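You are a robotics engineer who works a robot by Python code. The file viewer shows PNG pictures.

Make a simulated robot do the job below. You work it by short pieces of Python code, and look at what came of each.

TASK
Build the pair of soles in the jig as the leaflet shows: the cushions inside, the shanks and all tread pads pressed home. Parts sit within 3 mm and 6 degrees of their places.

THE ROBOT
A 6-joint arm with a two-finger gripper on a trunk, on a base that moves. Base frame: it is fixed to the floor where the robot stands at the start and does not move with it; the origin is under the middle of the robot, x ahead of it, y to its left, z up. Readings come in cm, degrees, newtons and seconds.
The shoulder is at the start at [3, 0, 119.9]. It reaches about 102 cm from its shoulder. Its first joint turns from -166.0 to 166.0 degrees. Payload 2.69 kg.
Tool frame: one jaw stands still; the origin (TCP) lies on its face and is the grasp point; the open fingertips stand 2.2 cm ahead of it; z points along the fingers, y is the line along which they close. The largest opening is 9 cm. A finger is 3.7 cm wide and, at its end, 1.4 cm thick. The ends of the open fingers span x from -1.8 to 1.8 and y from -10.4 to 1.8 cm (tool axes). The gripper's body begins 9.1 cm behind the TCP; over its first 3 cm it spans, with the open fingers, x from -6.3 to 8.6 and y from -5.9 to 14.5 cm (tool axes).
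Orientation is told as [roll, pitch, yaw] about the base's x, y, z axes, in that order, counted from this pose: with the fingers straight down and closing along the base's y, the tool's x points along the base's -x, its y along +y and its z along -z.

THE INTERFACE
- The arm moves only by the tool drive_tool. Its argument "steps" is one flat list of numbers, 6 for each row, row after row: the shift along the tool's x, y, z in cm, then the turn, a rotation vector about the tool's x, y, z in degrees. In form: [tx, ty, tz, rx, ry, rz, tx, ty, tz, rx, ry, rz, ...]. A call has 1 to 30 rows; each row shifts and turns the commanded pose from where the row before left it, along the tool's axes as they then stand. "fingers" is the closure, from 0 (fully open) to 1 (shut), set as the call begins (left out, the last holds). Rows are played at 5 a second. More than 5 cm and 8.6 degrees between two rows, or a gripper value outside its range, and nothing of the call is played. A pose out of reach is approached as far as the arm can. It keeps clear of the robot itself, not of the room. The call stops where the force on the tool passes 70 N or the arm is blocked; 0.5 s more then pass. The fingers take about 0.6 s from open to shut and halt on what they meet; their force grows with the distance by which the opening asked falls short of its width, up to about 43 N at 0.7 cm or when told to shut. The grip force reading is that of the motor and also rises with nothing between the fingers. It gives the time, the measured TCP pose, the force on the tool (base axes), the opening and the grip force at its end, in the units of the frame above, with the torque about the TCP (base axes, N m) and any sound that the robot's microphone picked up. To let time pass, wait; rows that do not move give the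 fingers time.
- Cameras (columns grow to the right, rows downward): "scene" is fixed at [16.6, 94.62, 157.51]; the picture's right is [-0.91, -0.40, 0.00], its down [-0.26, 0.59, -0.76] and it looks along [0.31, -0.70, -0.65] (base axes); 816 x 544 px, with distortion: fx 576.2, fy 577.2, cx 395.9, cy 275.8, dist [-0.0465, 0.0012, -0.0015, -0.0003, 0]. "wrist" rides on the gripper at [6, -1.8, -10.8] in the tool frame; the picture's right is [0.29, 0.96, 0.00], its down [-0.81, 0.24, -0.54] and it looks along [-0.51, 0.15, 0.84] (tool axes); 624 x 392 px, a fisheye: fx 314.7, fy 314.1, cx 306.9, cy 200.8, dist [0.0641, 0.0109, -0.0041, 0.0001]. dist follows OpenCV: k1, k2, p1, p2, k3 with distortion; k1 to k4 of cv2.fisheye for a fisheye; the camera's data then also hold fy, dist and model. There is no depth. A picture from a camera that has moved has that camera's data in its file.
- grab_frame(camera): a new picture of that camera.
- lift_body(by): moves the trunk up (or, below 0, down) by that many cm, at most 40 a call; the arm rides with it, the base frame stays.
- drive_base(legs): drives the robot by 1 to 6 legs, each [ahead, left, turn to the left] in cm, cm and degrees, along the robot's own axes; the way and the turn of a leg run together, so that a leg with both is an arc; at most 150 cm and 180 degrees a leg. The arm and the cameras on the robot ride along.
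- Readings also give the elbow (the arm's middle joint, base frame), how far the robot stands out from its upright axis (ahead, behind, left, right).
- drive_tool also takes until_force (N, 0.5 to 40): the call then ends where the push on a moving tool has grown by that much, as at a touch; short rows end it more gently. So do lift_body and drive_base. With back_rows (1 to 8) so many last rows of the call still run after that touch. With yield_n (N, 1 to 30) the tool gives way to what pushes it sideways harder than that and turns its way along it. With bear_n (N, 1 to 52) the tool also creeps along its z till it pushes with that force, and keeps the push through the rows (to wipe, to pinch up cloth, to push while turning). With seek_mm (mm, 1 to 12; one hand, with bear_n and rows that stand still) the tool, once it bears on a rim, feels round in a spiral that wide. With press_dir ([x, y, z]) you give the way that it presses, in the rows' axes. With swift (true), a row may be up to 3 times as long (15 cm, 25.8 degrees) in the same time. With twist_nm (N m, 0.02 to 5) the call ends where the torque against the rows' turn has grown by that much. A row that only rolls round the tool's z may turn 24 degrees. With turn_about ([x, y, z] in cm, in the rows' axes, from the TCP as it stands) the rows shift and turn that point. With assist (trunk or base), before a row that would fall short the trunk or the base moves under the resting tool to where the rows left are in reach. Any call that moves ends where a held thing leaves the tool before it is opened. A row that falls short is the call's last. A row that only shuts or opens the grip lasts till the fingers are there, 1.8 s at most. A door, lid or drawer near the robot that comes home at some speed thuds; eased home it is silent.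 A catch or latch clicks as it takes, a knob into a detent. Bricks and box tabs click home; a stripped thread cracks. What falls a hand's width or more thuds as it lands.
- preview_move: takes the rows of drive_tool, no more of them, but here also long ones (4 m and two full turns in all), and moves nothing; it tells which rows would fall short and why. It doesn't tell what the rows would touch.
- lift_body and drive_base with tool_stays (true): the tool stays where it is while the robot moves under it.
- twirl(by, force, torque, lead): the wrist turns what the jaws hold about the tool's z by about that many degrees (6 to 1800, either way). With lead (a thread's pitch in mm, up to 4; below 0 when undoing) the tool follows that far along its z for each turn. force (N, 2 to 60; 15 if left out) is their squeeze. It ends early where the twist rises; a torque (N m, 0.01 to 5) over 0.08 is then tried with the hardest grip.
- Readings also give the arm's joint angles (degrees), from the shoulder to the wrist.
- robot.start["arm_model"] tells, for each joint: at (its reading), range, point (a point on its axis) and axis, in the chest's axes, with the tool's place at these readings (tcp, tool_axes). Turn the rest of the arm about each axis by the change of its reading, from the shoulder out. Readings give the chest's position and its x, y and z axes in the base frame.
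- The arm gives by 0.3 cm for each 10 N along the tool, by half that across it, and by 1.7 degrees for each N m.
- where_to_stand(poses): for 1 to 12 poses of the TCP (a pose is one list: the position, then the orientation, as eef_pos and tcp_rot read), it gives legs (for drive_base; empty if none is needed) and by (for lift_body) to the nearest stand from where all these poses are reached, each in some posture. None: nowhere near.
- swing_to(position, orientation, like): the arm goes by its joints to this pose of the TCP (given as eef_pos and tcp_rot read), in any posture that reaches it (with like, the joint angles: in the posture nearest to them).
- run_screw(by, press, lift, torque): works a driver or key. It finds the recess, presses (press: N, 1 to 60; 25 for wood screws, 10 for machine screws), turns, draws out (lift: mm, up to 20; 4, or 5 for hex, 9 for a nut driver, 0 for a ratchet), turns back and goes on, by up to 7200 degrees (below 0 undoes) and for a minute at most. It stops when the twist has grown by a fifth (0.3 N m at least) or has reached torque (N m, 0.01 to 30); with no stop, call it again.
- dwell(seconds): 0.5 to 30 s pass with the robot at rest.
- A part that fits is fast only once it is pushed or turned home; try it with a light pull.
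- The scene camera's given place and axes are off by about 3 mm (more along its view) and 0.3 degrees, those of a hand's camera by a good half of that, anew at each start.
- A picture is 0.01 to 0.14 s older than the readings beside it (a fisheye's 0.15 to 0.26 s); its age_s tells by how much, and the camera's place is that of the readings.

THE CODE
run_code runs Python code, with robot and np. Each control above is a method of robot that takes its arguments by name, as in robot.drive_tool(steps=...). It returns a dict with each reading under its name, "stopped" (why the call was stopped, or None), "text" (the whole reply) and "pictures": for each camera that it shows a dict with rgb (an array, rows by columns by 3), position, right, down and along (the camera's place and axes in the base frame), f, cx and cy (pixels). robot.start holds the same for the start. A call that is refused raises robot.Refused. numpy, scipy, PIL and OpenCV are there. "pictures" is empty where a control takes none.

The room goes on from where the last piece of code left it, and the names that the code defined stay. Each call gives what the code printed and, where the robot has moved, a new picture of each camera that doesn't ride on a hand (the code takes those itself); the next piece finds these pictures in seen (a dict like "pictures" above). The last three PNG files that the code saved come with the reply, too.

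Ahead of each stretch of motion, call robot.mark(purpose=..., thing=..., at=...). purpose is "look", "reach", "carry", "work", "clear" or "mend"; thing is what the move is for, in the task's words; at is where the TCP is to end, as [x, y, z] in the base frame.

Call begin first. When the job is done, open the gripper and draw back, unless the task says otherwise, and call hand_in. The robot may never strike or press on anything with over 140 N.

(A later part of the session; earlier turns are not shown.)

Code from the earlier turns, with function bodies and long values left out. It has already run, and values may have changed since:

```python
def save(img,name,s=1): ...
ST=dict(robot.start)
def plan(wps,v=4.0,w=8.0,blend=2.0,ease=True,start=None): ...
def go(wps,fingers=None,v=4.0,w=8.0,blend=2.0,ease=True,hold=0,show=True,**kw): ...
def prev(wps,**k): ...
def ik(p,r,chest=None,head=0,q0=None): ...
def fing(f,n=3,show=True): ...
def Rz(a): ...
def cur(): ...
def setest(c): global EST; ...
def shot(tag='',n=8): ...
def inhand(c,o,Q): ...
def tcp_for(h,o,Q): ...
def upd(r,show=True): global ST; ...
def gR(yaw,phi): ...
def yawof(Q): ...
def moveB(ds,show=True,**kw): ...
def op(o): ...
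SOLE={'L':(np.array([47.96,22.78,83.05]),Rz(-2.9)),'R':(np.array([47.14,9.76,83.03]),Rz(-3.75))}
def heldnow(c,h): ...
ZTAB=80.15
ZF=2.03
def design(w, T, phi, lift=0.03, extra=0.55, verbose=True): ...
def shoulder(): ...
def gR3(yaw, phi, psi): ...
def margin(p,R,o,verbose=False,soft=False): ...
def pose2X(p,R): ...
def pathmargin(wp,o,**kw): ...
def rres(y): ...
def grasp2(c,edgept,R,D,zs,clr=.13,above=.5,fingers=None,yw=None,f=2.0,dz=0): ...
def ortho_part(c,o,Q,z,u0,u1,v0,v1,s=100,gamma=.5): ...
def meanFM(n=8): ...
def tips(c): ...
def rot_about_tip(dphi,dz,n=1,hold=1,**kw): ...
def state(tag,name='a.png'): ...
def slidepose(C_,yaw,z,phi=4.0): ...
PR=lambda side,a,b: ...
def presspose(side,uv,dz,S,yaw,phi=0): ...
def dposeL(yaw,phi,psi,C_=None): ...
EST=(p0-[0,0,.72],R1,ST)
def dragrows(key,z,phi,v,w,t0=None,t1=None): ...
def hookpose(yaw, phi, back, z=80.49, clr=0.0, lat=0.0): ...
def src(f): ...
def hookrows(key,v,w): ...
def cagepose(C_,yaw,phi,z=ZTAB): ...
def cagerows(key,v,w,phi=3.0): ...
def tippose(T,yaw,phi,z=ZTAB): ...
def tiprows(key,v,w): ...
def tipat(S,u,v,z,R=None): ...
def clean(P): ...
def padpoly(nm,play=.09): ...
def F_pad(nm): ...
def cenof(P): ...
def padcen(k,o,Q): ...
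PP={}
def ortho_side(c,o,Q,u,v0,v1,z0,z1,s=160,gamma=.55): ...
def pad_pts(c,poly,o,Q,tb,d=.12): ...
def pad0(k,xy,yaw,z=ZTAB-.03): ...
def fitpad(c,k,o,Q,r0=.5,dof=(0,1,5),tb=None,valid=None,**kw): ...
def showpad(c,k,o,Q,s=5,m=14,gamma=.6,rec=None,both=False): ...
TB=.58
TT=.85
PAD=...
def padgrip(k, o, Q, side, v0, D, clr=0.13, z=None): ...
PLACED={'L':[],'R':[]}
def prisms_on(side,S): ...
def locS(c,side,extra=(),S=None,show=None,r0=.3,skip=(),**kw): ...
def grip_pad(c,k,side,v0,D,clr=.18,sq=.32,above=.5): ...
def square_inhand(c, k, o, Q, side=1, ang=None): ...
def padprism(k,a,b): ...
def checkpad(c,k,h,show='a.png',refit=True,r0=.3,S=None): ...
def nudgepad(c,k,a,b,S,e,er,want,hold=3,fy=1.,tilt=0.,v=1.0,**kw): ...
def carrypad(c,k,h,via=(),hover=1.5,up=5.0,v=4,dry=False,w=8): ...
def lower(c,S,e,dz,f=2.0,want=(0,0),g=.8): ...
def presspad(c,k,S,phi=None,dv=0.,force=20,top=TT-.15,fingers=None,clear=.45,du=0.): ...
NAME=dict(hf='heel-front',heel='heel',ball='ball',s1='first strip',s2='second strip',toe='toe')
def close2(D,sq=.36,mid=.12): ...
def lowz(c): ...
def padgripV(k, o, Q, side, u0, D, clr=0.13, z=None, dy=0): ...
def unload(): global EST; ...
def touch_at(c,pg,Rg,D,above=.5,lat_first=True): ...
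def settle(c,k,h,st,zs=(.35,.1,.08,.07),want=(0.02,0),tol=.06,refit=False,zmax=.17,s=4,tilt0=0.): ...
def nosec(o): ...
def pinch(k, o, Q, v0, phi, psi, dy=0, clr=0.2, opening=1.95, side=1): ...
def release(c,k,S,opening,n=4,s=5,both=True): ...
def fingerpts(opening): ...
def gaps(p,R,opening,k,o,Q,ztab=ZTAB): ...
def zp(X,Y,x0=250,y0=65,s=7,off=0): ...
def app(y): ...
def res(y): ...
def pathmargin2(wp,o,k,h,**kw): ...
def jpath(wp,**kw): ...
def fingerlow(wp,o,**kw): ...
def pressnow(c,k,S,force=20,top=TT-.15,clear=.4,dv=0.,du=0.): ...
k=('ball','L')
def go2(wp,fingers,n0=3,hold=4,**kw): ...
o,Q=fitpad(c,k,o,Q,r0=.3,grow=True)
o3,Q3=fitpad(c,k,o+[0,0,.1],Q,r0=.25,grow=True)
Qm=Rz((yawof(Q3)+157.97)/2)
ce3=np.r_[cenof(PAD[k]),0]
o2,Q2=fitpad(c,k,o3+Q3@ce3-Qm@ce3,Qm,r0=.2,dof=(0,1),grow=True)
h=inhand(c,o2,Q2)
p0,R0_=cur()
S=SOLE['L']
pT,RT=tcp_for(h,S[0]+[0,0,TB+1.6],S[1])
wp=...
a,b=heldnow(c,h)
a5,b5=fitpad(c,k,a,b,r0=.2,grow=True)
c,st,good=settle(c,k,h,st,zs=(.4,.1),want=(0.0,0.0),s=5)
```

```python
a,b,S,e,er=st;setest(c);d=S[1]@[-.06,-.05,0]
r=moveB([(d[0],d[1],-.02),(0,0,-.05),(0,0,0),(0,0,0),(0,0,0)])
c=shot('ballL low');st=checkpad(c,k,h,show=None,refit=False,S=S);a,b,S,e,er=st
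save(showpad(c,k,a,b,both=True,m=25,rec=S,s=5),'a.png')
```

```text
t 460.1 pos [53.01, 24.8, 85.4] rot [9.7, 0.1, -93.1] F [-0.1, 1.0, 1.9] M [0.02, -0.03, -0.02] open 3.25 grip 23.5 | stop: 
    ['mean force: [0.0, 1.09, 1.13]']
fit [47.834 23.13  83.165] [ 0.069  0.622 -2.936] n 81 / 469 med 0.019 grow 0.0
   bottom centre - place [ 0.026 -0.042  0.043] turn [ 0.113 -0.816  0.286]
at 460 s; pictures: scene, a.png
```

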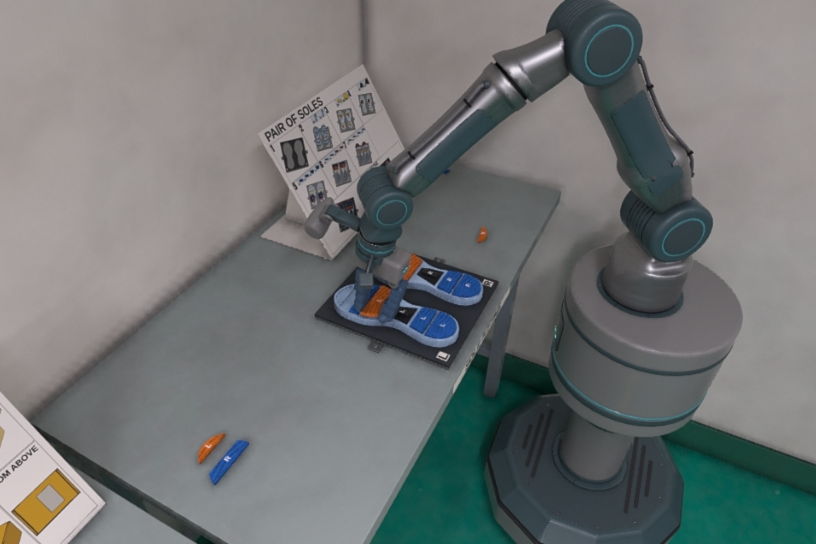

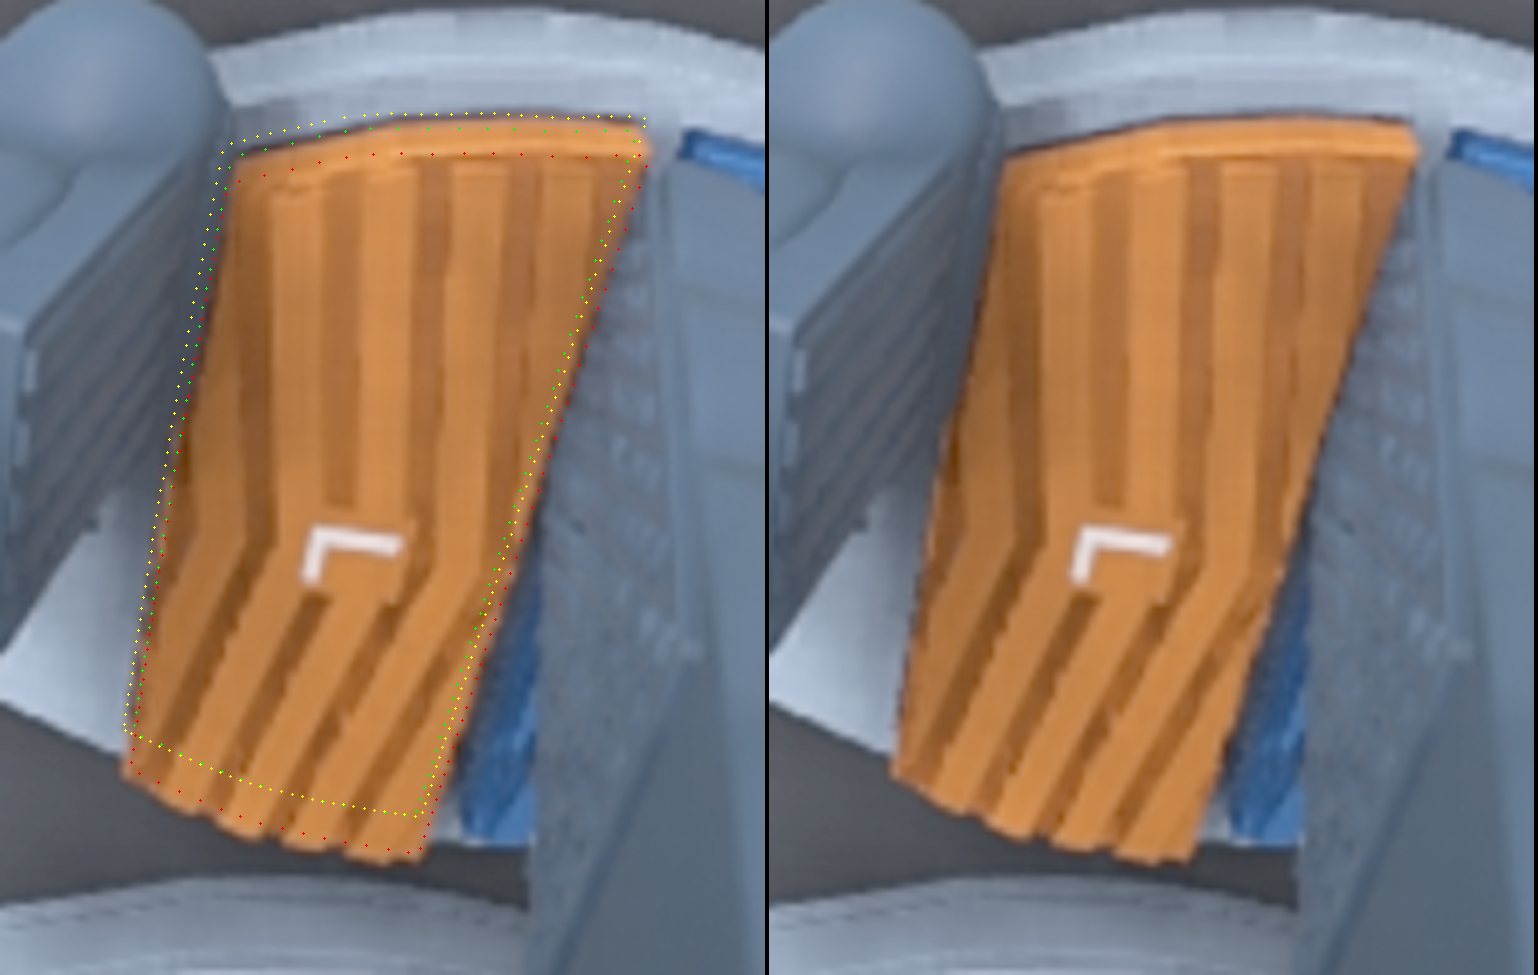

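```python
robot.mark(purpose='clear',thing='L ball tread pad',at=[53.0,24.8,85.4])
c,S,d=release(c,k,S,3.65)
```

```text
t 461.3 pos [53.05, 24.77, 85.4] rot [9.7, 0.0, -93.1] F [-0.5, 1.5, 4.2] M [0.01, -0.03, 0.02] open 3.69 grip 0.0 | stop: 
    ['mean force: [0.01, 0.95, 3.56]']
   lies off by [-0.02 -0.11] 0.0
at 461 s; pictures: scene, b.png
```

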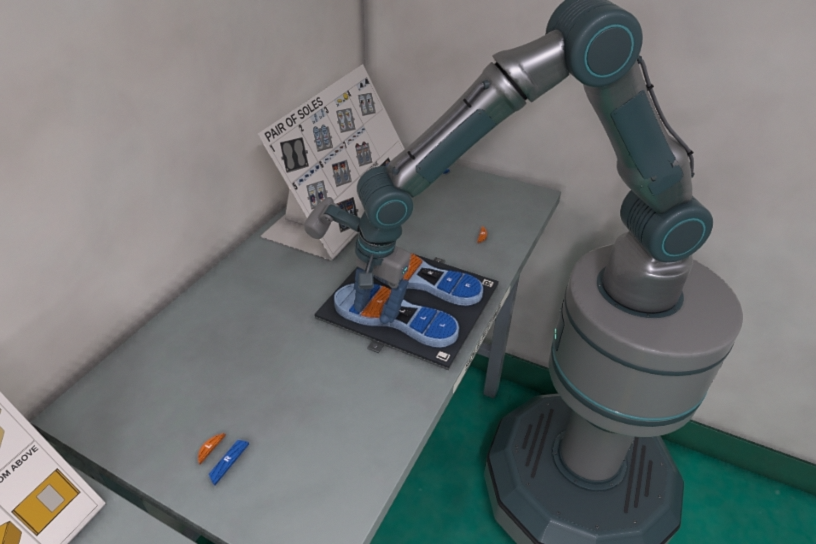

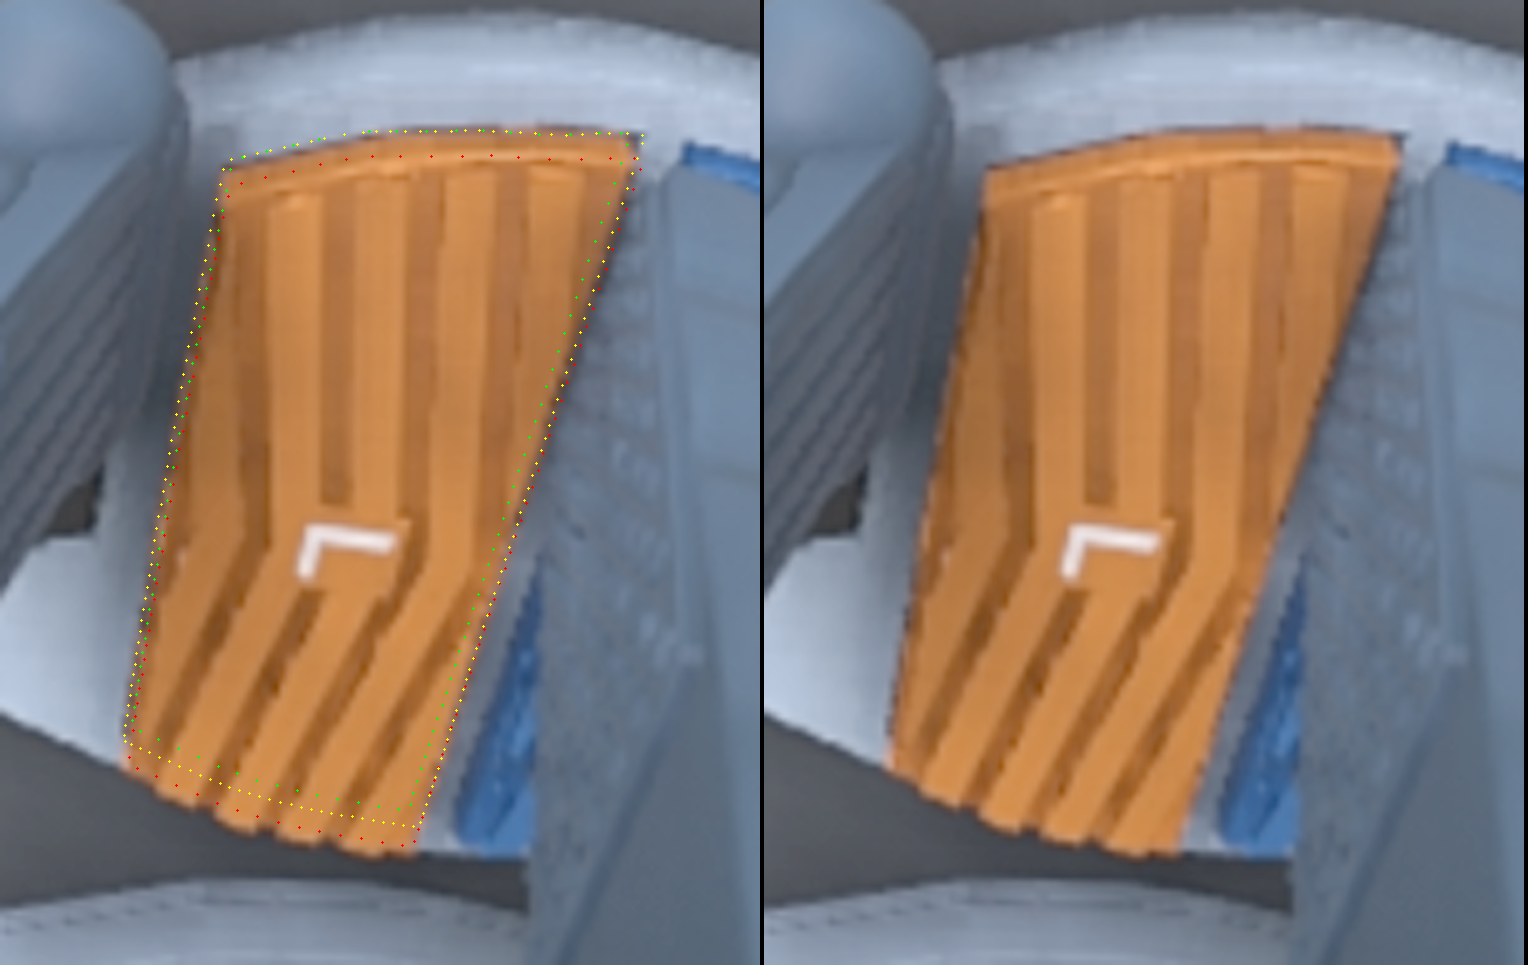

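```python
for oo,ph in [(3.69,9.5),(2.5,9.5),(2.5,4),(1.5,9.5),(1.5,4)]:
    F,N=fingerpts(oo);R_=gR(-93,ph);print(oo,ph,'nose above tip',((N@R_.T)[:,2].min()-(F@R_.T)[:,2].min()).round(2),'nose u',((N@R_.T)[:,0].min()-(R_@[0,0,ZF])[0]+3.66).round(2))
p,R=unload()
moveB([(0.03,0,.5),(0,0,.6)])
c_=dict(c);c_['p'],c_['R']=p+[0.03,0,1.1],R
def presspad2(p,R,k,S,phi,fingers=None,dv=0.,du=0.,force=20,top=TT-.15,clear=.45):
    global EST
    EST=(p.copy(),R.copy(),ST);X=pose2X(p,R);Rp=gR(X[3],phi);ce=cenof(PAD[k])
    tgt=S[0]+S[1]@[ce[0]+du,ce[1]+dv,top+clear]-Rp@[0,.05,ZF]
    robot.mark(purpose='work',thing='%s %s tread pad'%(k[1],NAME[k[0]]),at=[float(x) for x in (tgt-[0,0,clear+.15]).round(1)])
    rows=plan([(np.r_[tgt[:2],max(p[2],tgt[2]+.1)],Rp),(tgt,Rp)],v=1.0,w=5,blend=.25)
    kw={} if fingers is None else dict(fingers=float(fingers))
    r=upd(robot.drive_tool(steps=[float(x) for x in rows.ravel()],**kw))
    r=upd(robot.drive_tool(steps=[0.]*(6*7),bear_n=force,press_dir=[float(x) for x in Rp.T@[0,0,-1]]))
    c=shot('%s%s pressed'%k);print('   tip in sole frame',(S[1].T@(c['p']+c['R']@[0,0,ZF]-S[0])).round(2),'SNAP' if 'snap' in r['text'] else 'no snap')
    return c,'snap' in r['text']
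c,sn=presspad2(c_['p'],c_['R'],k,S,6,fingers=op(1.6),du=.1,dv=-.1)
if sn: PLACED['L'].append('ball')
save(c['rgb'],'w.png',2)
```

```text
3.69 9.5 nose above tip -0.36 nose u -1.6
2.5 9.5 nose above tip -0.03 nose u -0.45
2.5 4 nose above tip 0.29 nose u -0.37
1.5 9.5 nose above tip 0.37 nose u 0.5
1.5 4 nose above tip 0.6 nose u 0.61
t 462.1 pos [52.95, 24.91, 86.52] rot [9.7, 0.0, -93.1] F [0.0, 0.8, -0.6] M [0.02, 0.04, 0.0] open 3.69 grip 0.0 | stop: 
t 463.5 pos [51.22, 22.14, 86.32] rot [5.8, 0.0, -93.1] F [0.5, -0.4, 1.0] M [0.0, -0.01, -0.04] open 1.61 grip 0.0 | stop: 
t 465.1 pos [51.31, 22.2, 85.58] rot [6.0, 0.0, -93.1] F [-3.3, -2.5, 20.8] M [-0.05, 0.05, 0.0] open 1.61 grip 0.1 | stop: 
    ['mean force: [-1.9, -1.57, 13.77]', 'heard: snap']
   tip in sole frame [ 3.63 -0.62  0.46] SNAP
at 465 s; pictures: scene, w.png
```

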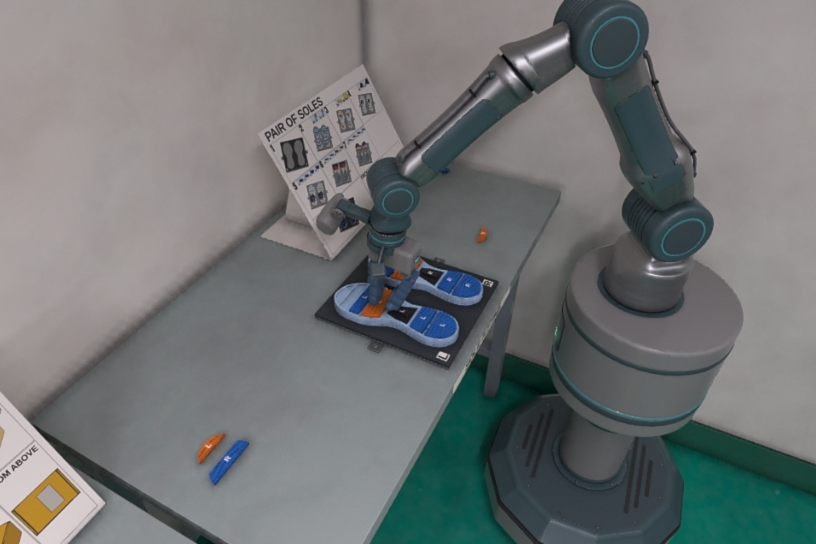

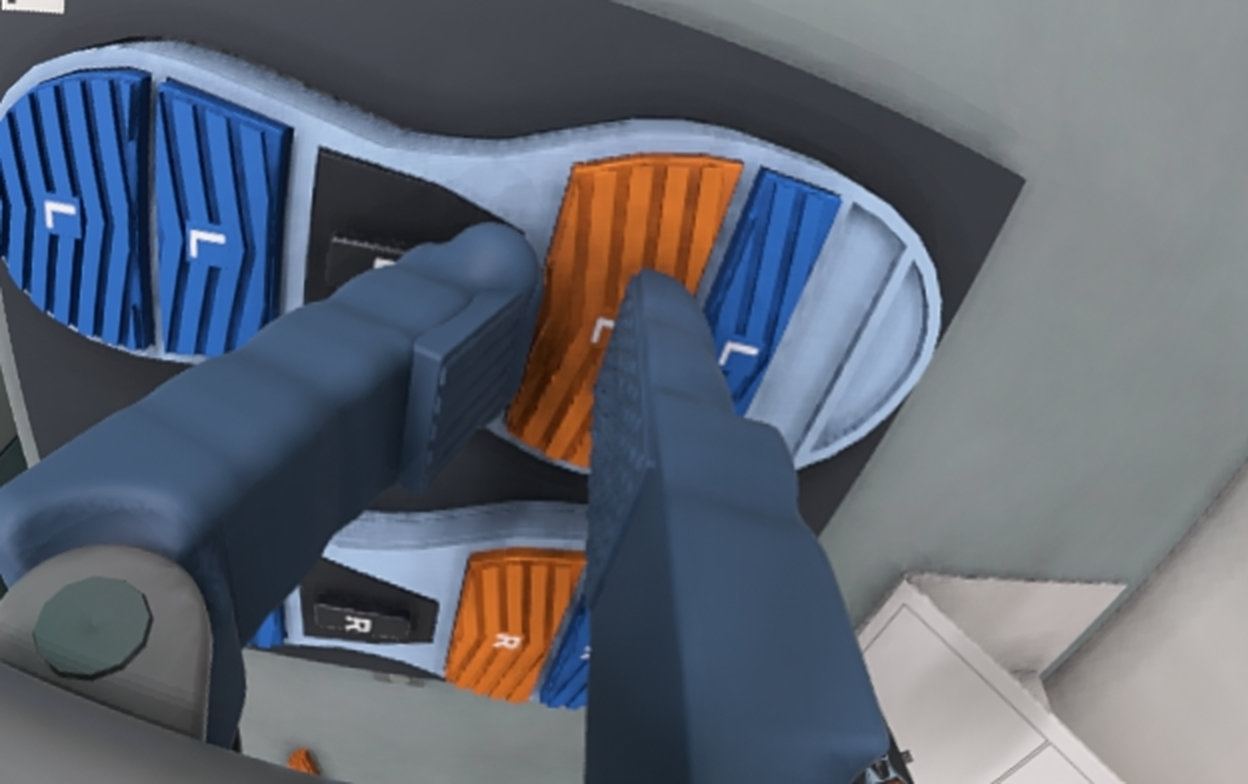

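```python
SOLE['L']=(np.array([47.8,23.13,83.08]),Rz(-2.9))
k=('s2','L');o,Q=PP[k];SH=shoulder()
print(PAD[k].round(2))
for side in (1,-1):
  for phi in (10,13,16,20,26):
    for psi in (-25,0,12,25,40):
        if psi==0:
            D_=design(1.72,.6,phi,extra=.7,verbose=False);p_,R_,yw=padgrip(k,o,Q,side,0,D_);ex='tip %.2f nose %.2f'%(D_['tip'],D_['ballb'])
        else:
            p_,R_,nz,_=pinch(k,o,Q,0,phi,psi,opening=1.7,side=side);ex='nose %.2f'%nz
        if margin(p_,R_,2.4)>-1.5:
            print(side,phi,psi,ex,end='  ');margin(p_,R_,2.4,True)
```

```text
[[10.07  3.19]
 [ 9.8   3.33]
 [ 9.59  3.42]
 [ 9.38  3.51]
 [ 9.17  3.58]
 [ 8.96  3.65]
 [ 8.73  3.7 ]
 [ 8.49  3.74]
 [ 8.27  3.78]
 [ 8.27 -4.35]
 [ 8.58 -4.25]
 [ 8.82 -4.16]
 [ 9.03 -4.07]
 [ 9.23 -3.97]
 [ 9.45 -3.86]
 [ 9.66 -3.76]
 [ 9.85 -3.65]
 [10.04 -3.53]]
1 10 -25 nose 0.36  leaflet -0.2 (block), back 12.5 (house), right 0.1 (house), strut 0.3 (block), table 7.2 (body) reach 72.9
1 10 0 tip 0.03 nose 0.63  leaflet 2.1 (fixed), back 18.6 (block), right 0.8 (house), strut 4.5 (block), table 8.4 (body) reach 64.4
1 10 12 nose 0.33  leaflet 1.7 (fixed), back 20.4 (block), right 1.2 (house), strut 6.6 (block), table 8.0 (body) reach 60.9
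1 10 25 nose 0.36  leaflet 2.0 (fixed), back 22.9 (mov), right 2.2 (house), strut 8.7 (fixed), table 6.7 (cam) reach 55.6
1 10 40 nose 0.32  leaflet 2.5 (fixed), back 23.4 (mov), right 2.5 (mov), strut 8.5 (fixed), table 3.8 (cam) reach 50.1
1 13 -25 nose 0.23  leaflet -0.2 (block), back 12.6 (house), right -1.2 (house), strut 0.8 (block), table 6.8 (body) reach 73.2
1 13 0 tip 0.03 nose 0.25  leaflet 2.1 (fixed), back 18.6 (block), right -0.5 (house), strut 4.8 (block), table 8.1 (body) reach 64.9
1 13 12 nose 0.20  leaflet 1.8 (fixed), back 20.6 (block), right -0.0 (house), strut 6.9 (block), table 7.6 (body) reach 61.4
1 13 25 nose 0.23  leaflet 2.0 (fixed), back 22.8 (mov), right 1.0 (house), strut 8.9 (fixed), table 6.5 (cam) reach 56.2
1 13 40 nose 0.22  leaflet 2.6 (fixed), back 23.2 (mov), right 1.9 (body), strut 8.8 (fixed), table 3.6 (cam) reach 50.9
1 16 12 nose 0.06  leaflet 1.8 (fixed), back 20.8 (block), right -1.2 (house), strut 7.2 (block), table 7.2 (body) reach 61.9
1 16 25 nose 0.11  leaflet 2.1 (fixed), back 22.7 (mov), right -0.2 (house), strut 9.2 (fixed), table 6.2 (cam) reach 56.9
1 16 40 nose 0.11  leaflet 2.6 (fixed), back 23.1 (mov), right 1.0 (house), strut 9.0 (fixed), table 3.3 (cam) reach 51.7
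1 20 40 nose -0.03  leaflet 2.7 (fixed), back 22.9 (mov), right -0.6 (house), strut 9.2 (fixed), table 3.0 (cam) reach 52.8
-1 20 -25 nose -0.06  leaflet 0.4 (mov), back 21.6 (cam), right -1.0 (block), strut 5.0 (mov), table 5.9 (body) reach 52.4
-1 20 0 tip 0.11 nose 0.03  leaflet 0.8 (mov), back 16.8 (cam), right -1.4 (block), strut 4.3 (mov), table 7.4 (body) reach 61.2
-1 26 -25 nose -0.33  leaflet 0.4 (mov), back 21.1 (cam), right 0.5 (block), strut 4.4 (mov), table 5.0 (body) reach 52.3
-1 26 0 tip 0.03 nose -0.37  leaflet 0.7 (cam), back 16.7 (cam), right 0.1 (block), strut 3.9 (mov), table 6.8 (body) reach 60.7
-1 26 12 nose -0.41  leaflet -0.2 (cam), back 15.9 (cam), right -0.1 (block), strut 3.9 (mov), table 5.6 (body) reach 63.9
-1 26 25 nose -0.33  leaflet -0.2 (cam), back 13.3 (house), right -0.4 (block), strut 2.1 (house), table 5.0 (body) reach 68.8
-1 26 40 nose -0.26  leaflet -0.2 (wrist), back 8.0 (house), right -0.8 (block), strut -0.9 (house), table 2.3 (cam) reach 74.0
at 465 s; pictures: none, as the robot has not moved
```

```python
for psi in (15,20,25,30,35):
  for phi in (15.5,17):
    nat=-np.degrees(np.arctan(np.sin(np.radians(psi))*np.tan(np.radians(phi))))
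    for dy in (nat,nat-5):
        p_,R_,nz,nl=pinch(k,o,Q,0.3,phi,psi,dy=dy,clr=0.0,opening=1.7,side=1)
        print(psi,phi,round(dy,1),'nose %.2f'%nz,gaps(p_,R_,1.7,k,o,Q),end='  ');margin(p_,R_,2.4,True)
```

```text
15 15.5 -4.1 nose 0.10 [-0.   -0.25  0.    0.1   0.13  0.1 ]  leaflet 2.3 (fixed), back 21.3 (block), right -0.6 (house), strut 8.0 (block), table 7.1 (body) reach 59.9
15 15.5 -9.1 nose 0.10 [-0.18 -1.79  0.    0.1   0.41  0.1 ]  leaflet 2.5 (fixed), back 20.5 (block), right -0.1 (house), strut 7.3 (block), table 7.1 (body) reach 59.2
15 17 -4.5 nose 0.03 [-0.   -0.24  0.    0.07  0.26  0.03]  leaflet 2.3 (fixed), back 21.4 (block), right -1.2 (house), strut 8.1 (block), table 6.9 (body) reach 60.1
15 17 -9.5 nose 0.03 [-0.19 -2.65  0.    0.06  0.44  0.03]  leaflet 2.5 (fixed), back 20.6 (block), right -0.6 (house), strut 7.5 (block), table 6.9 (body) reach 59.3
20 15.5 -5.4 nose 0.12 [0.   0.22 0.   0.1  0.33 0.12]  leaflet 2.4 (fixed), back 22.6 (block), right 0.1 (house), strut 9.0 (block), table 6.9 (body) reach 57.7
20 15.5 -10.4 nose 0.12 [-0.13 -1.22  0.    0.09  0.51  0.12]  leaflet 2.6 (fixed), back 21.8 (block), right 0.8 (house), strut 8.3 (block), table 6.9 (body) reach 56.9
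20 17 -6.0 nose 0.05 [ 0.   -0.63  0.    0.07  0.47  0.05]  leaflet 2.5 (fixed), back 22.7 (block), right -0.4 (house), strut 9.1 (block), table 6.6 (body) reach 57.8
20 17 -11.0 nose 0.05 [-0.13 -1.21  0.    0.05  0.65  0.05]  leaflet 2.7 (fixed), back 22.0 (block), right 0.4 (house), strut 8.5 (block), table 6.6 (body) reach 57.0
25 15.5 -6.7 nose 0.13 [ 0.01 -0.4   0.    0.09  0.42  0.13]  leaflet 2.6 (fixed), back 23.4 (fixed), right 1.1 (house), strut 8.9 (fixed), table 6.2 (cam) reach 55.5
25 15.5 -11.7 nose 0.13 [-0.1  -0.91  0.    0.06  0.84  0.13]  leaflet 2.8 (fixed), back 23.2 (block), right 1.6 (body), strut 8.8 (fixed), table 6.2 (cam) reach 54.7
25 17 -7.4 nose 0.06 [ 0.01 -0.93  0.    0.06  0.57  0.07]  leaflet 2.6 (fixed), back 23.4 (fixed), right 0.6 (house), strut 9.1 (fixed), table 6.1 (cam) reach 55.6
25 17 -12.4 nose 0.06 [-0.1  -0.91  0.    0.03  0.74  0.07]  leaflet 2.8 (fixed), back 23.3 (block), right 1.3 (body), strut 8.9 (fixed), table 6.1 (cam) reach 54.8
30 15.5 -7.9 nose 0.13 [ 0.02 -0.05  0.    0.08  0.51  0.14]  leaflet 2.7 (fixed), back 23.5 (fixed), right 1.6 (body), strut 8.9 (fixed), table 5.3 (cam) reach 53.3
30 15.5 -12.9 nose 0.13 [-0.06 -0.61  0.    0.03  0.93  0.14]  leaflet 2.9 (fixed), back 23.6 (fixed), right 2.0 (mov), strut 8.7 (fixed), table 5.3 (cam) reach 52.5
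30 17 -8.7 nose 0.07 [ 0.02 -0.04  0.    0.05  0.66  0.08]  leaflet 2.8 (fixed), back 23.5 (fixed), right 1.3 (body), strut 8.9 (fixed), table 5.2 (cam) reach 53.4
30 17 -13.7 nose 0.07 [-0.06 -0.6   0.    0.01  0.84  0.08]  leaflet 2.9 (fixed), back 23.6 (fixed), right 1.8 (body), strut 8.7 (fixed), table 5.2 (cam) reach 52.5
35 15.5 -9.0 nose 0.13 [ 0.02 -0.51  0.    0.06  0.84  0.14]  leaflet 2.9 (fixed), back 23.7 (fixed), right 2.0 (body), strut 8.7 (fixed), table 4.4 (cam) reach 51.2
35 15.5 -14.0 nose 0.13 [-0.05 -0.5   0.    0.01  1.02  0.14]  leaflet 3.0 (fixed), back 23.7 (fixed), right 2.4 (mov), strut 8.5 (fixed), table 4.4 (cam) reach 50.3
35 17 -9.9 nose 0.08 [ 0.03 -0.51  0.    0.03  0.75  0.08]  leaflet 3.0 (fixed), back 23.7 (fixed), right 1.7 (body), strut 8.8 (fixed), table 4.2 (cam) reach 51.3
35 17 -14.9 nose 0.08 [-0.04 -0.49  0.   -0.01  0.93  0.08]  leaflet 3.1 (fixed), back 23.7 (fixed), right 2.2 (mov), strut 8.5 (fixed), table 4.2 (cam) reach 50.4
at 465 s; pictures: none, as the robot has not moved
```

```python
PH,PS,DY=16.5,30,-10
pg,Rg,nz,nl=pinch(k,o,Q,0.2,PH,PS,dy=DY,clr=0.2,opening=1.7,side=1);print(pose2X(pg,Rg),nz,nl)
print(gaps(pg,Rg,2.4,k,o,Q),gaps(pg,Rg,1.9,k,o,Q));margin(pg,Rg,2.4,True);margin(pg+[0,0,2],Rg,2.4,True)
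p,R=unload()
wp=[(p+[0,0,3.5],R),([51.5,5,91.5],gR3(-62,9,8)),([53,-22,89.5],gR3(-28,13,22)),(pg+[-3.5,1.3,3.4],gR3(-20,16,29)),(pg+[0,0,2.1],Rg)]
print(pathmargin(wp,2.4,v=4,w=8.3,blend=1.5));print(jpath(wp,v=4,w=8.3,blend=1.5)[::2]);prev(wp,v=4,w=8.3,blend=1.5);print(ik(pg,Rg,q0=[30,35,0,105,50,25,-50]))
```

```text
[ 61.697 -33.681  82.611 -18.479  16.5    30.   ] 0.09381078614522664 [7.766 0.608 0.244]
[ 0.19 -0.72  0.    0.45  0.56 -0.21] [ 0.19 -0.72  0.    0.    0.64  0.  ]
leaflet 2.6 (fixed), back 23.4 (fixed), right 1.7 (body), strut 8.7 (fixed), table 5.2 (cam) reach 53.1
leaflet 3.3 (fixed), back 23.4 (fixed), right 1.7 (body), strut 8.8 (fixed), table 7.2 (cam) reach 53.3
[9.  9.  9.  9.  9.  9.  9.  9.  9.  9.  9.  9.  9.  9.  7.3 3.9 2.2 1.7]
[[ 51.3  22.2  86.2 -33.1  26.4 106.4  -4.9  42.5 129.7   0. ]
 [ 51.3  17.1  89.4 -28.8  20.5 110.4  -6.8  43.4 117.2   0. ]
 [ 51.4   9.4  90.7 -21.3  14.9 116.7  -9.1  40.2  97.3   0. ]
 [ 51.7   1.7  91.3 -12.1  10.8 122.2  -9.4  34.8  76.2   0. ]
 [ 52.1  -6.1  90.7  -1.    9.2 126.3  -4.9  27.   51.8   0. ]
 [ 52.5 -13.8  90.1  11.3   9.9 127.6   9.8  21.6  16.6   0. ]
 [ 53.1 -21.6  89.5  23.5  13.2 125.5  31.7  21.6 -24.9   0. ]
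 [ 56.2 -28.3  87.4  31.7  21.7 118.3  50.4  24.5 -55.9   0. ]
 [ 60.6 -33.3  85.1  35.4  31.  108.1  56.9  28.9 -69.    0. ]]
18 every row is in reach
(array([ 35.254,  34.715,   0.   , 106.407,  60.777,  28.042, -73.548]), 1.3141827067988926e-13)
at 465 s; pictures: scene
```

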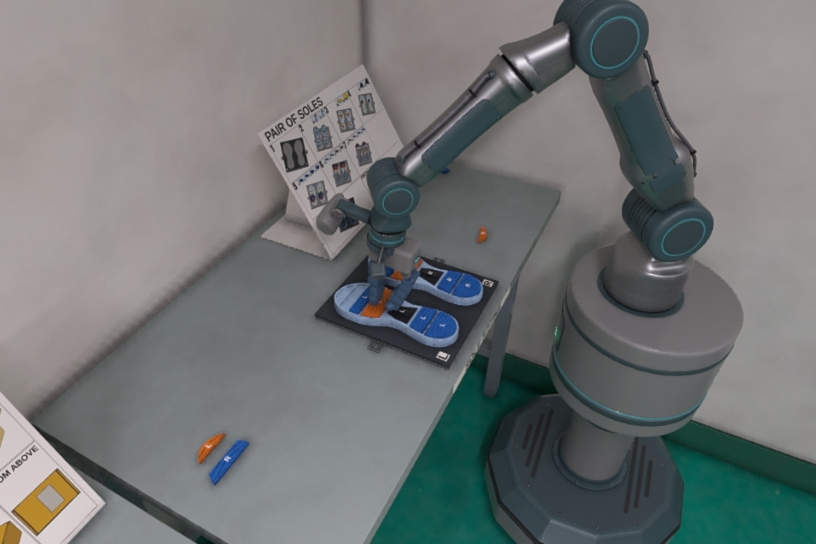

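```python
p,R=unload()
robot.mark(purpose='reach',thing='L second strip tread pad',at=[float(x) for x in pg.round(1)])
r=go2(wp,op(2.45),n0=2,v=3.5,w=8.3,blend=1.5)
c=shot('s2L hover');o,Q=fitpad(c,k,o,Q,r0=.5,grow=True);o,Q=fitpad(c,k,o,Q,r0=.25,grow=True)
save(c['rgb'],'w.png',2);save(showpad(c,k,o,Q,both=True,s=5,m=25),'a.png');margin(c['p'],c['R'],2.45,True)
```

```text
t 471.4 pos [61.59, -33.73, 85.28] rot [16.4, -29.9, -18.6] F [-0.2, -0.6, -0.1] M [0.0, 0.01, -0.02] open 2.46 grip 0.0 | stop: 
    ['mean force: [0.17, -0.06, 0.0]']
fit [ 61.632 -34.357  80.7  ] [ 0.     0.    81.331] n 141 / 158 med 0.008 grow -0.004
fit [ 61.632 -34.357  80.7  ] [ 0.     0.    81.331] n 141 / 158 med 0.008 grow -0.004
leaflet 3.7 (fixed), back 23.5 (fixed), right 1.8 (body), strut 8.9 (fixed), table 8.0 (cam) reach 53.3
at 471 s; pictures: scene, w.png, a.png
```

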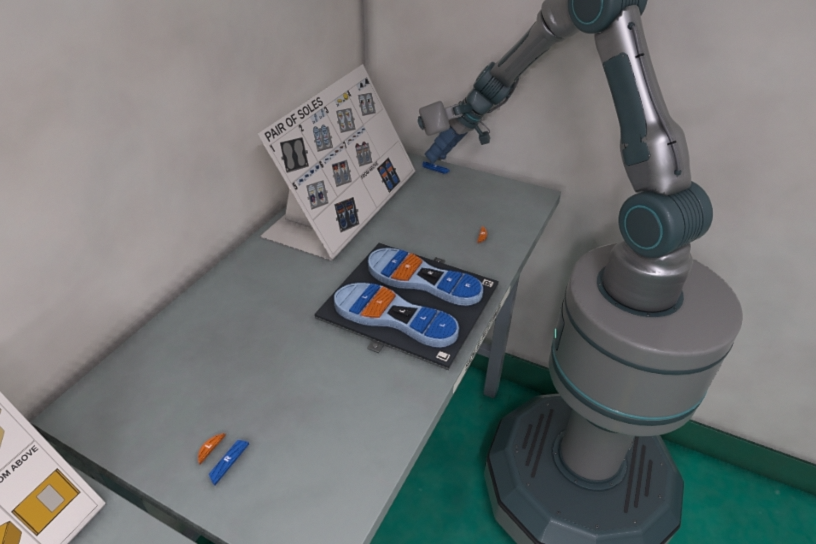

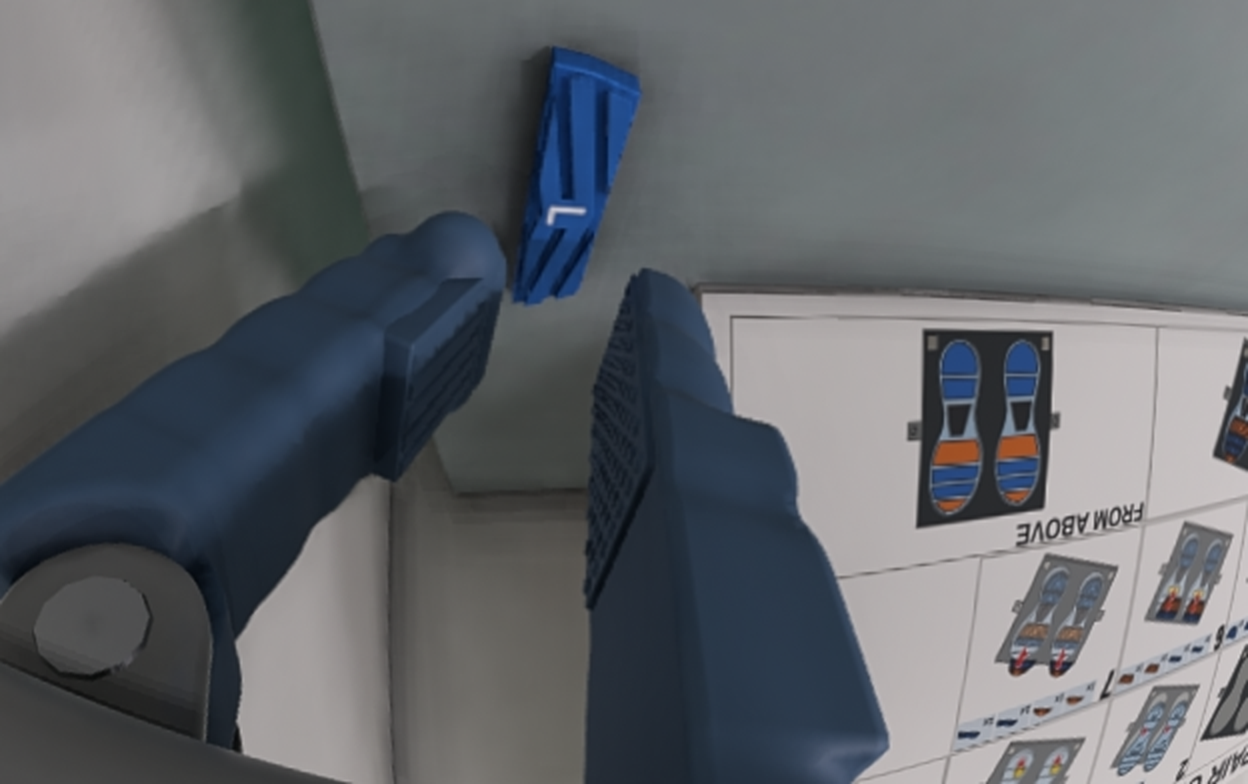

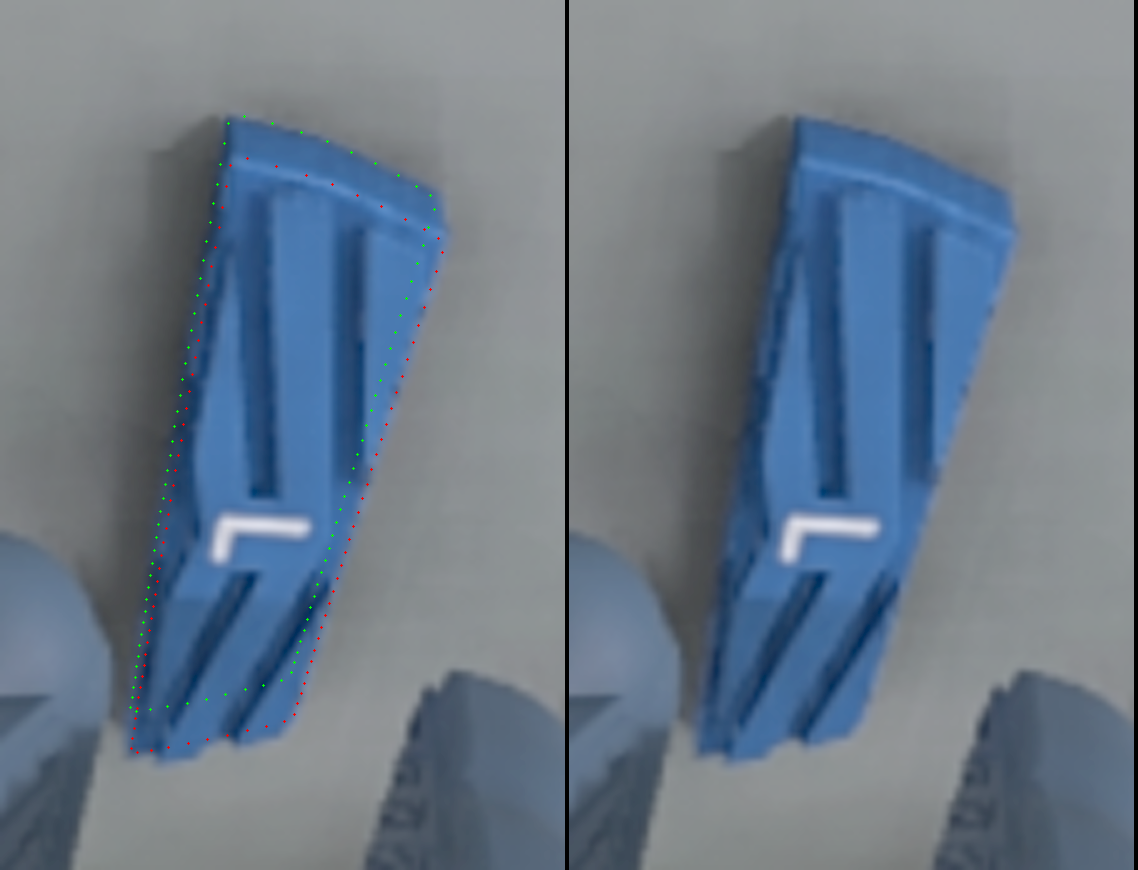

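```python
pg,Rg,nz,nl=pinch(k,o,Q,0.1,PH,PS,dy=DY+.7,clr=0.2,opening=1.7,side=1);g=gaps(pg,Rg,ST['opening'],k,o,Q);print(g)
pg=pg+[0,0,-g[5]]
D=dict(Hpre=pg[2]-ZTAB,H=pg[2]-ZTAB+g[5],o=1.72)
zt=touch_at(c,pg,Rg,D)
c=shot('s2L down');o1,Q1=fitpad(c,k,o,Q,r0=.25,grow=True);print(gaps(c['p'],c['R'],ST['opening'],k,o1,Q1))
save(showpad(c,k,o1,Q1,both=True,s=5,m=25),'a.png')
```

```text
[ 0.2  -0.82  0.    0.51  0.42 -0.23]
t 473.9 pos [61.78, -33.83, 82.83] rot [16.4, -29.8, -17.8] F [-0.5, 0.1, 1.4] M [-0.08, 0.03, -0.02] open 2.41 grip 0.0 | stop: stopped in row 9: the force on the tool changed by as much as was aske
   touch at 80.14
fit [ 61.699 -34.587  80.7  ] [ 0.    0.   81.26] n 158 / 158 med 0.012 grow -0.031
[ 0.37 -0.48  0.2   0.38  0.5  -0.01]
at 474 s; pictures: scene, a.png
```

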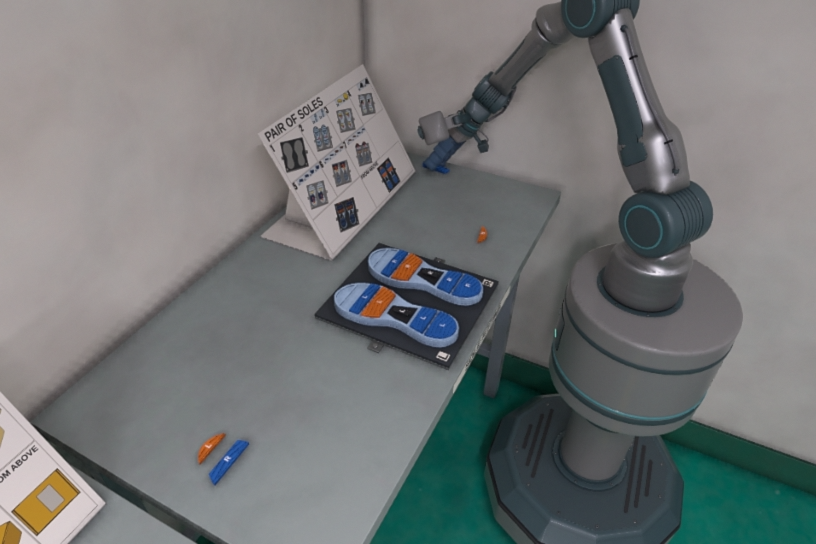

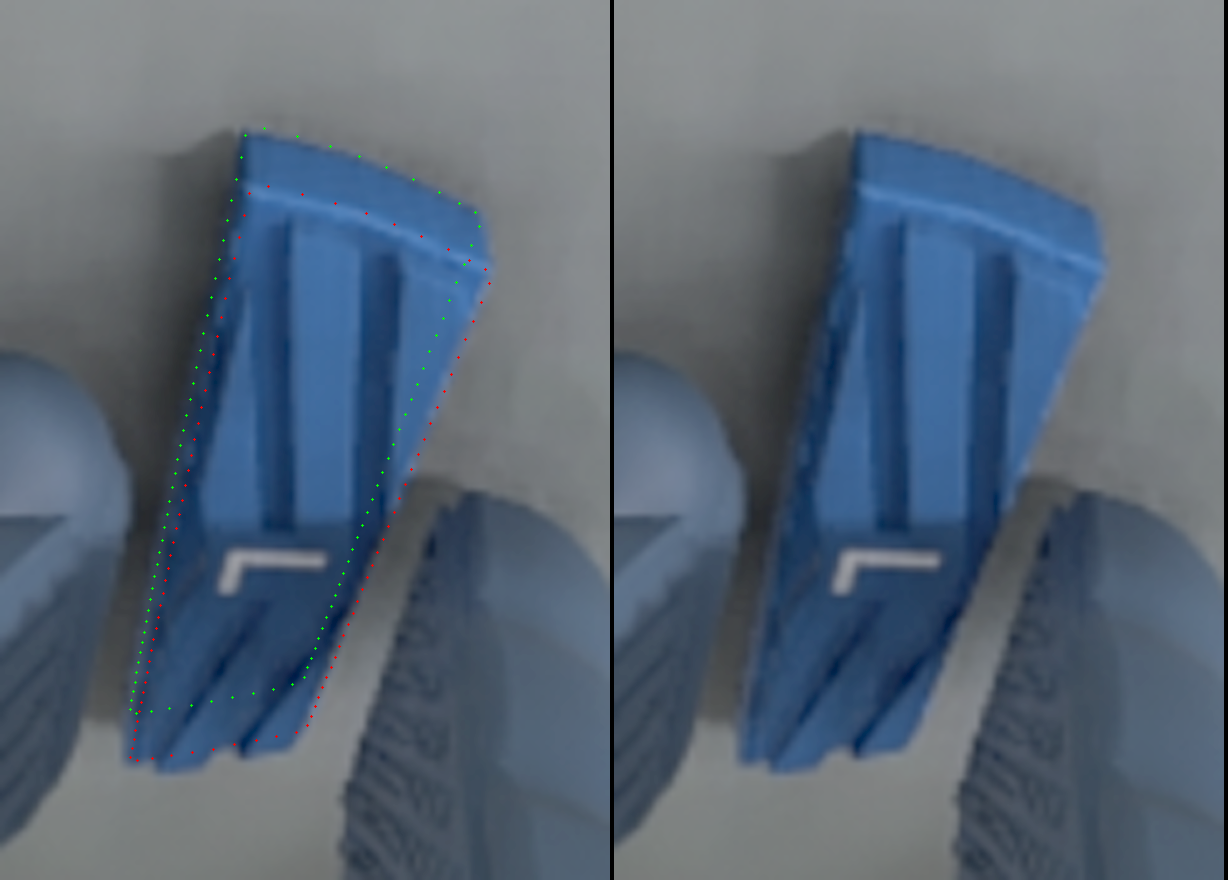

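```python
setest(c);d=Q1@[-.22,0,0]
moveB([(d[0],d[1],-.08),(0,0,-.14),(0,0,0),(0,0,0)],fingers=op(1.88))
c=shot('s2L mid');o1,Q1=fitpad(c,k,o1,Q1,r0=.25,grow=True);print(gaps(c['p'],c['R'],ST['opening'],k,o1,Q1))
r=fing(op(1.72-.36),3)
c=shot('s2L grip',16);o2,Q2=fitpad(c,k,o1,Q1,r0=.25,grow=True);print(gaps(c['p'],c['R'],ST['opening'],k,o2,Q2))
save(showpad(c,k,o2,Q2,both=True,s=6,m=20),'a.png')
```

```text
t 475.3 pos [61.79, -34.12, 82.63] rot [16.5, -30.0, -17.8] F [0.0, 1.0, 1.6] M [-0.05, 0.01, -0.01] open 1.84 grip 0.1 | stop: 
    ['mean force: [0.54, 4.02, 6.3]']
fit [ 61.494 -34.8    80.7  ] [ 0.     0.    81.167] n 99 / 158 med 0.011 grow -0.061
[ 0.26 -1.06 -0.04 -0.11  0.35 -0.01]
t 476.5 pos [61.66, -33.82, 82.7] rot [16.6, -29.9, -17.8] F [0.0, -0.4, 0.7] M [0.0, -0.02, -0.03] open 1.57 grip 16.6 | stop: 
    ['mean force: [0.01, -0.41, 1.1]']
fit [ 61.579 -34.954  80.7  ] [ 0.     0.    83.357] n 53 / 158 med 0.056 grow 0.172
[ 0.61 -0.9  -0.01 -0.7   0.43  0.15]
at 477 s; pictures: scene, a.png
```

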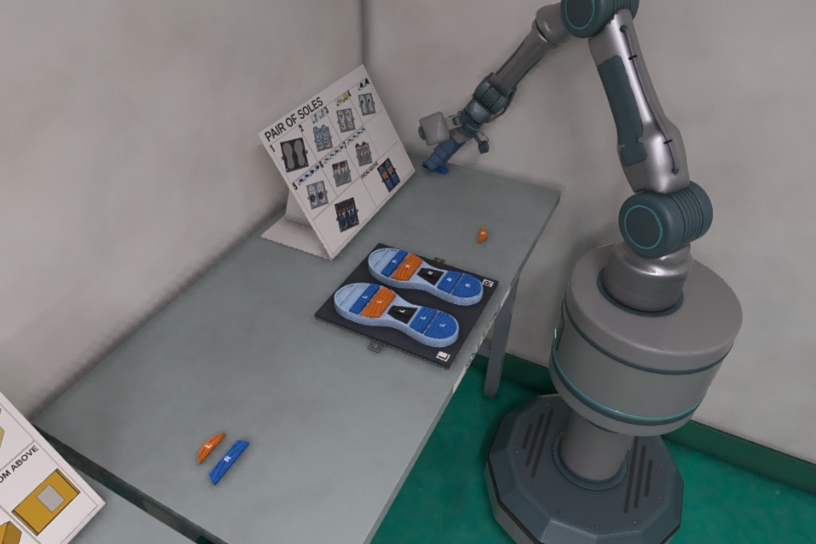

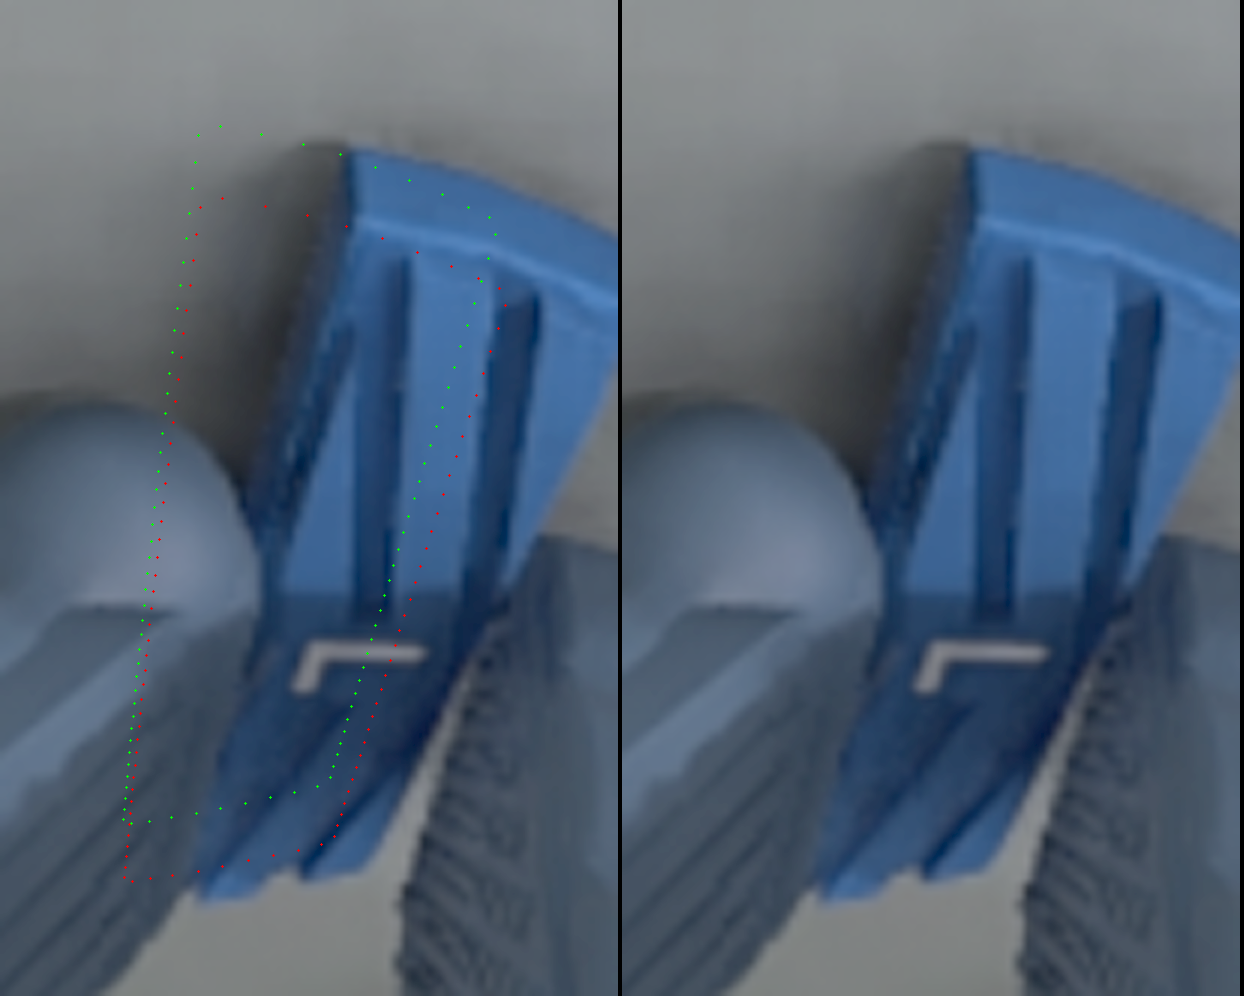

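```python
ce3=np.r_[cenof(PAD[k]),0]
Qi=Rz(yawof(Q1)-4.5);oi=o1+Q1@ce3+[0.05,.55,0]-Qi@ce3
o2,Q2=fitpad(c,k,oi,Qi,r0=.5,grow=True);o2,Q2=fitpad(c,k,o2,Q2,r0=.2,grow=True);print(gaps(c['p'],c['R'],ST['opening'],k,o2,Q2))
o3,Q3=fitpad(c,k,o2,Q2,r0=.2,dof=(0,1,2,5))
save(showpad(c,k,o2,Q2,both=True,s=6,m=18),'a.png')
```

```text
fit [ 61.713 -34.196  80.7  ] [ 0.     0.    82.405] n 70 / 158 med 0.021 grow -0.043
fit [ 61.72  -34.183  80.7  ] [ 0.     0.    82.554] n 69 / 158 med 0.021 grow -0.039
[-0.16 -0.84 -0.01  0.09  0.47  0.15]
fit [ 61.845 -34.178  80.606] [ 0.     0.    82.492] n 69 / 158 med 0.028 grow -0.0
at 477 s; pictures: a.png
```

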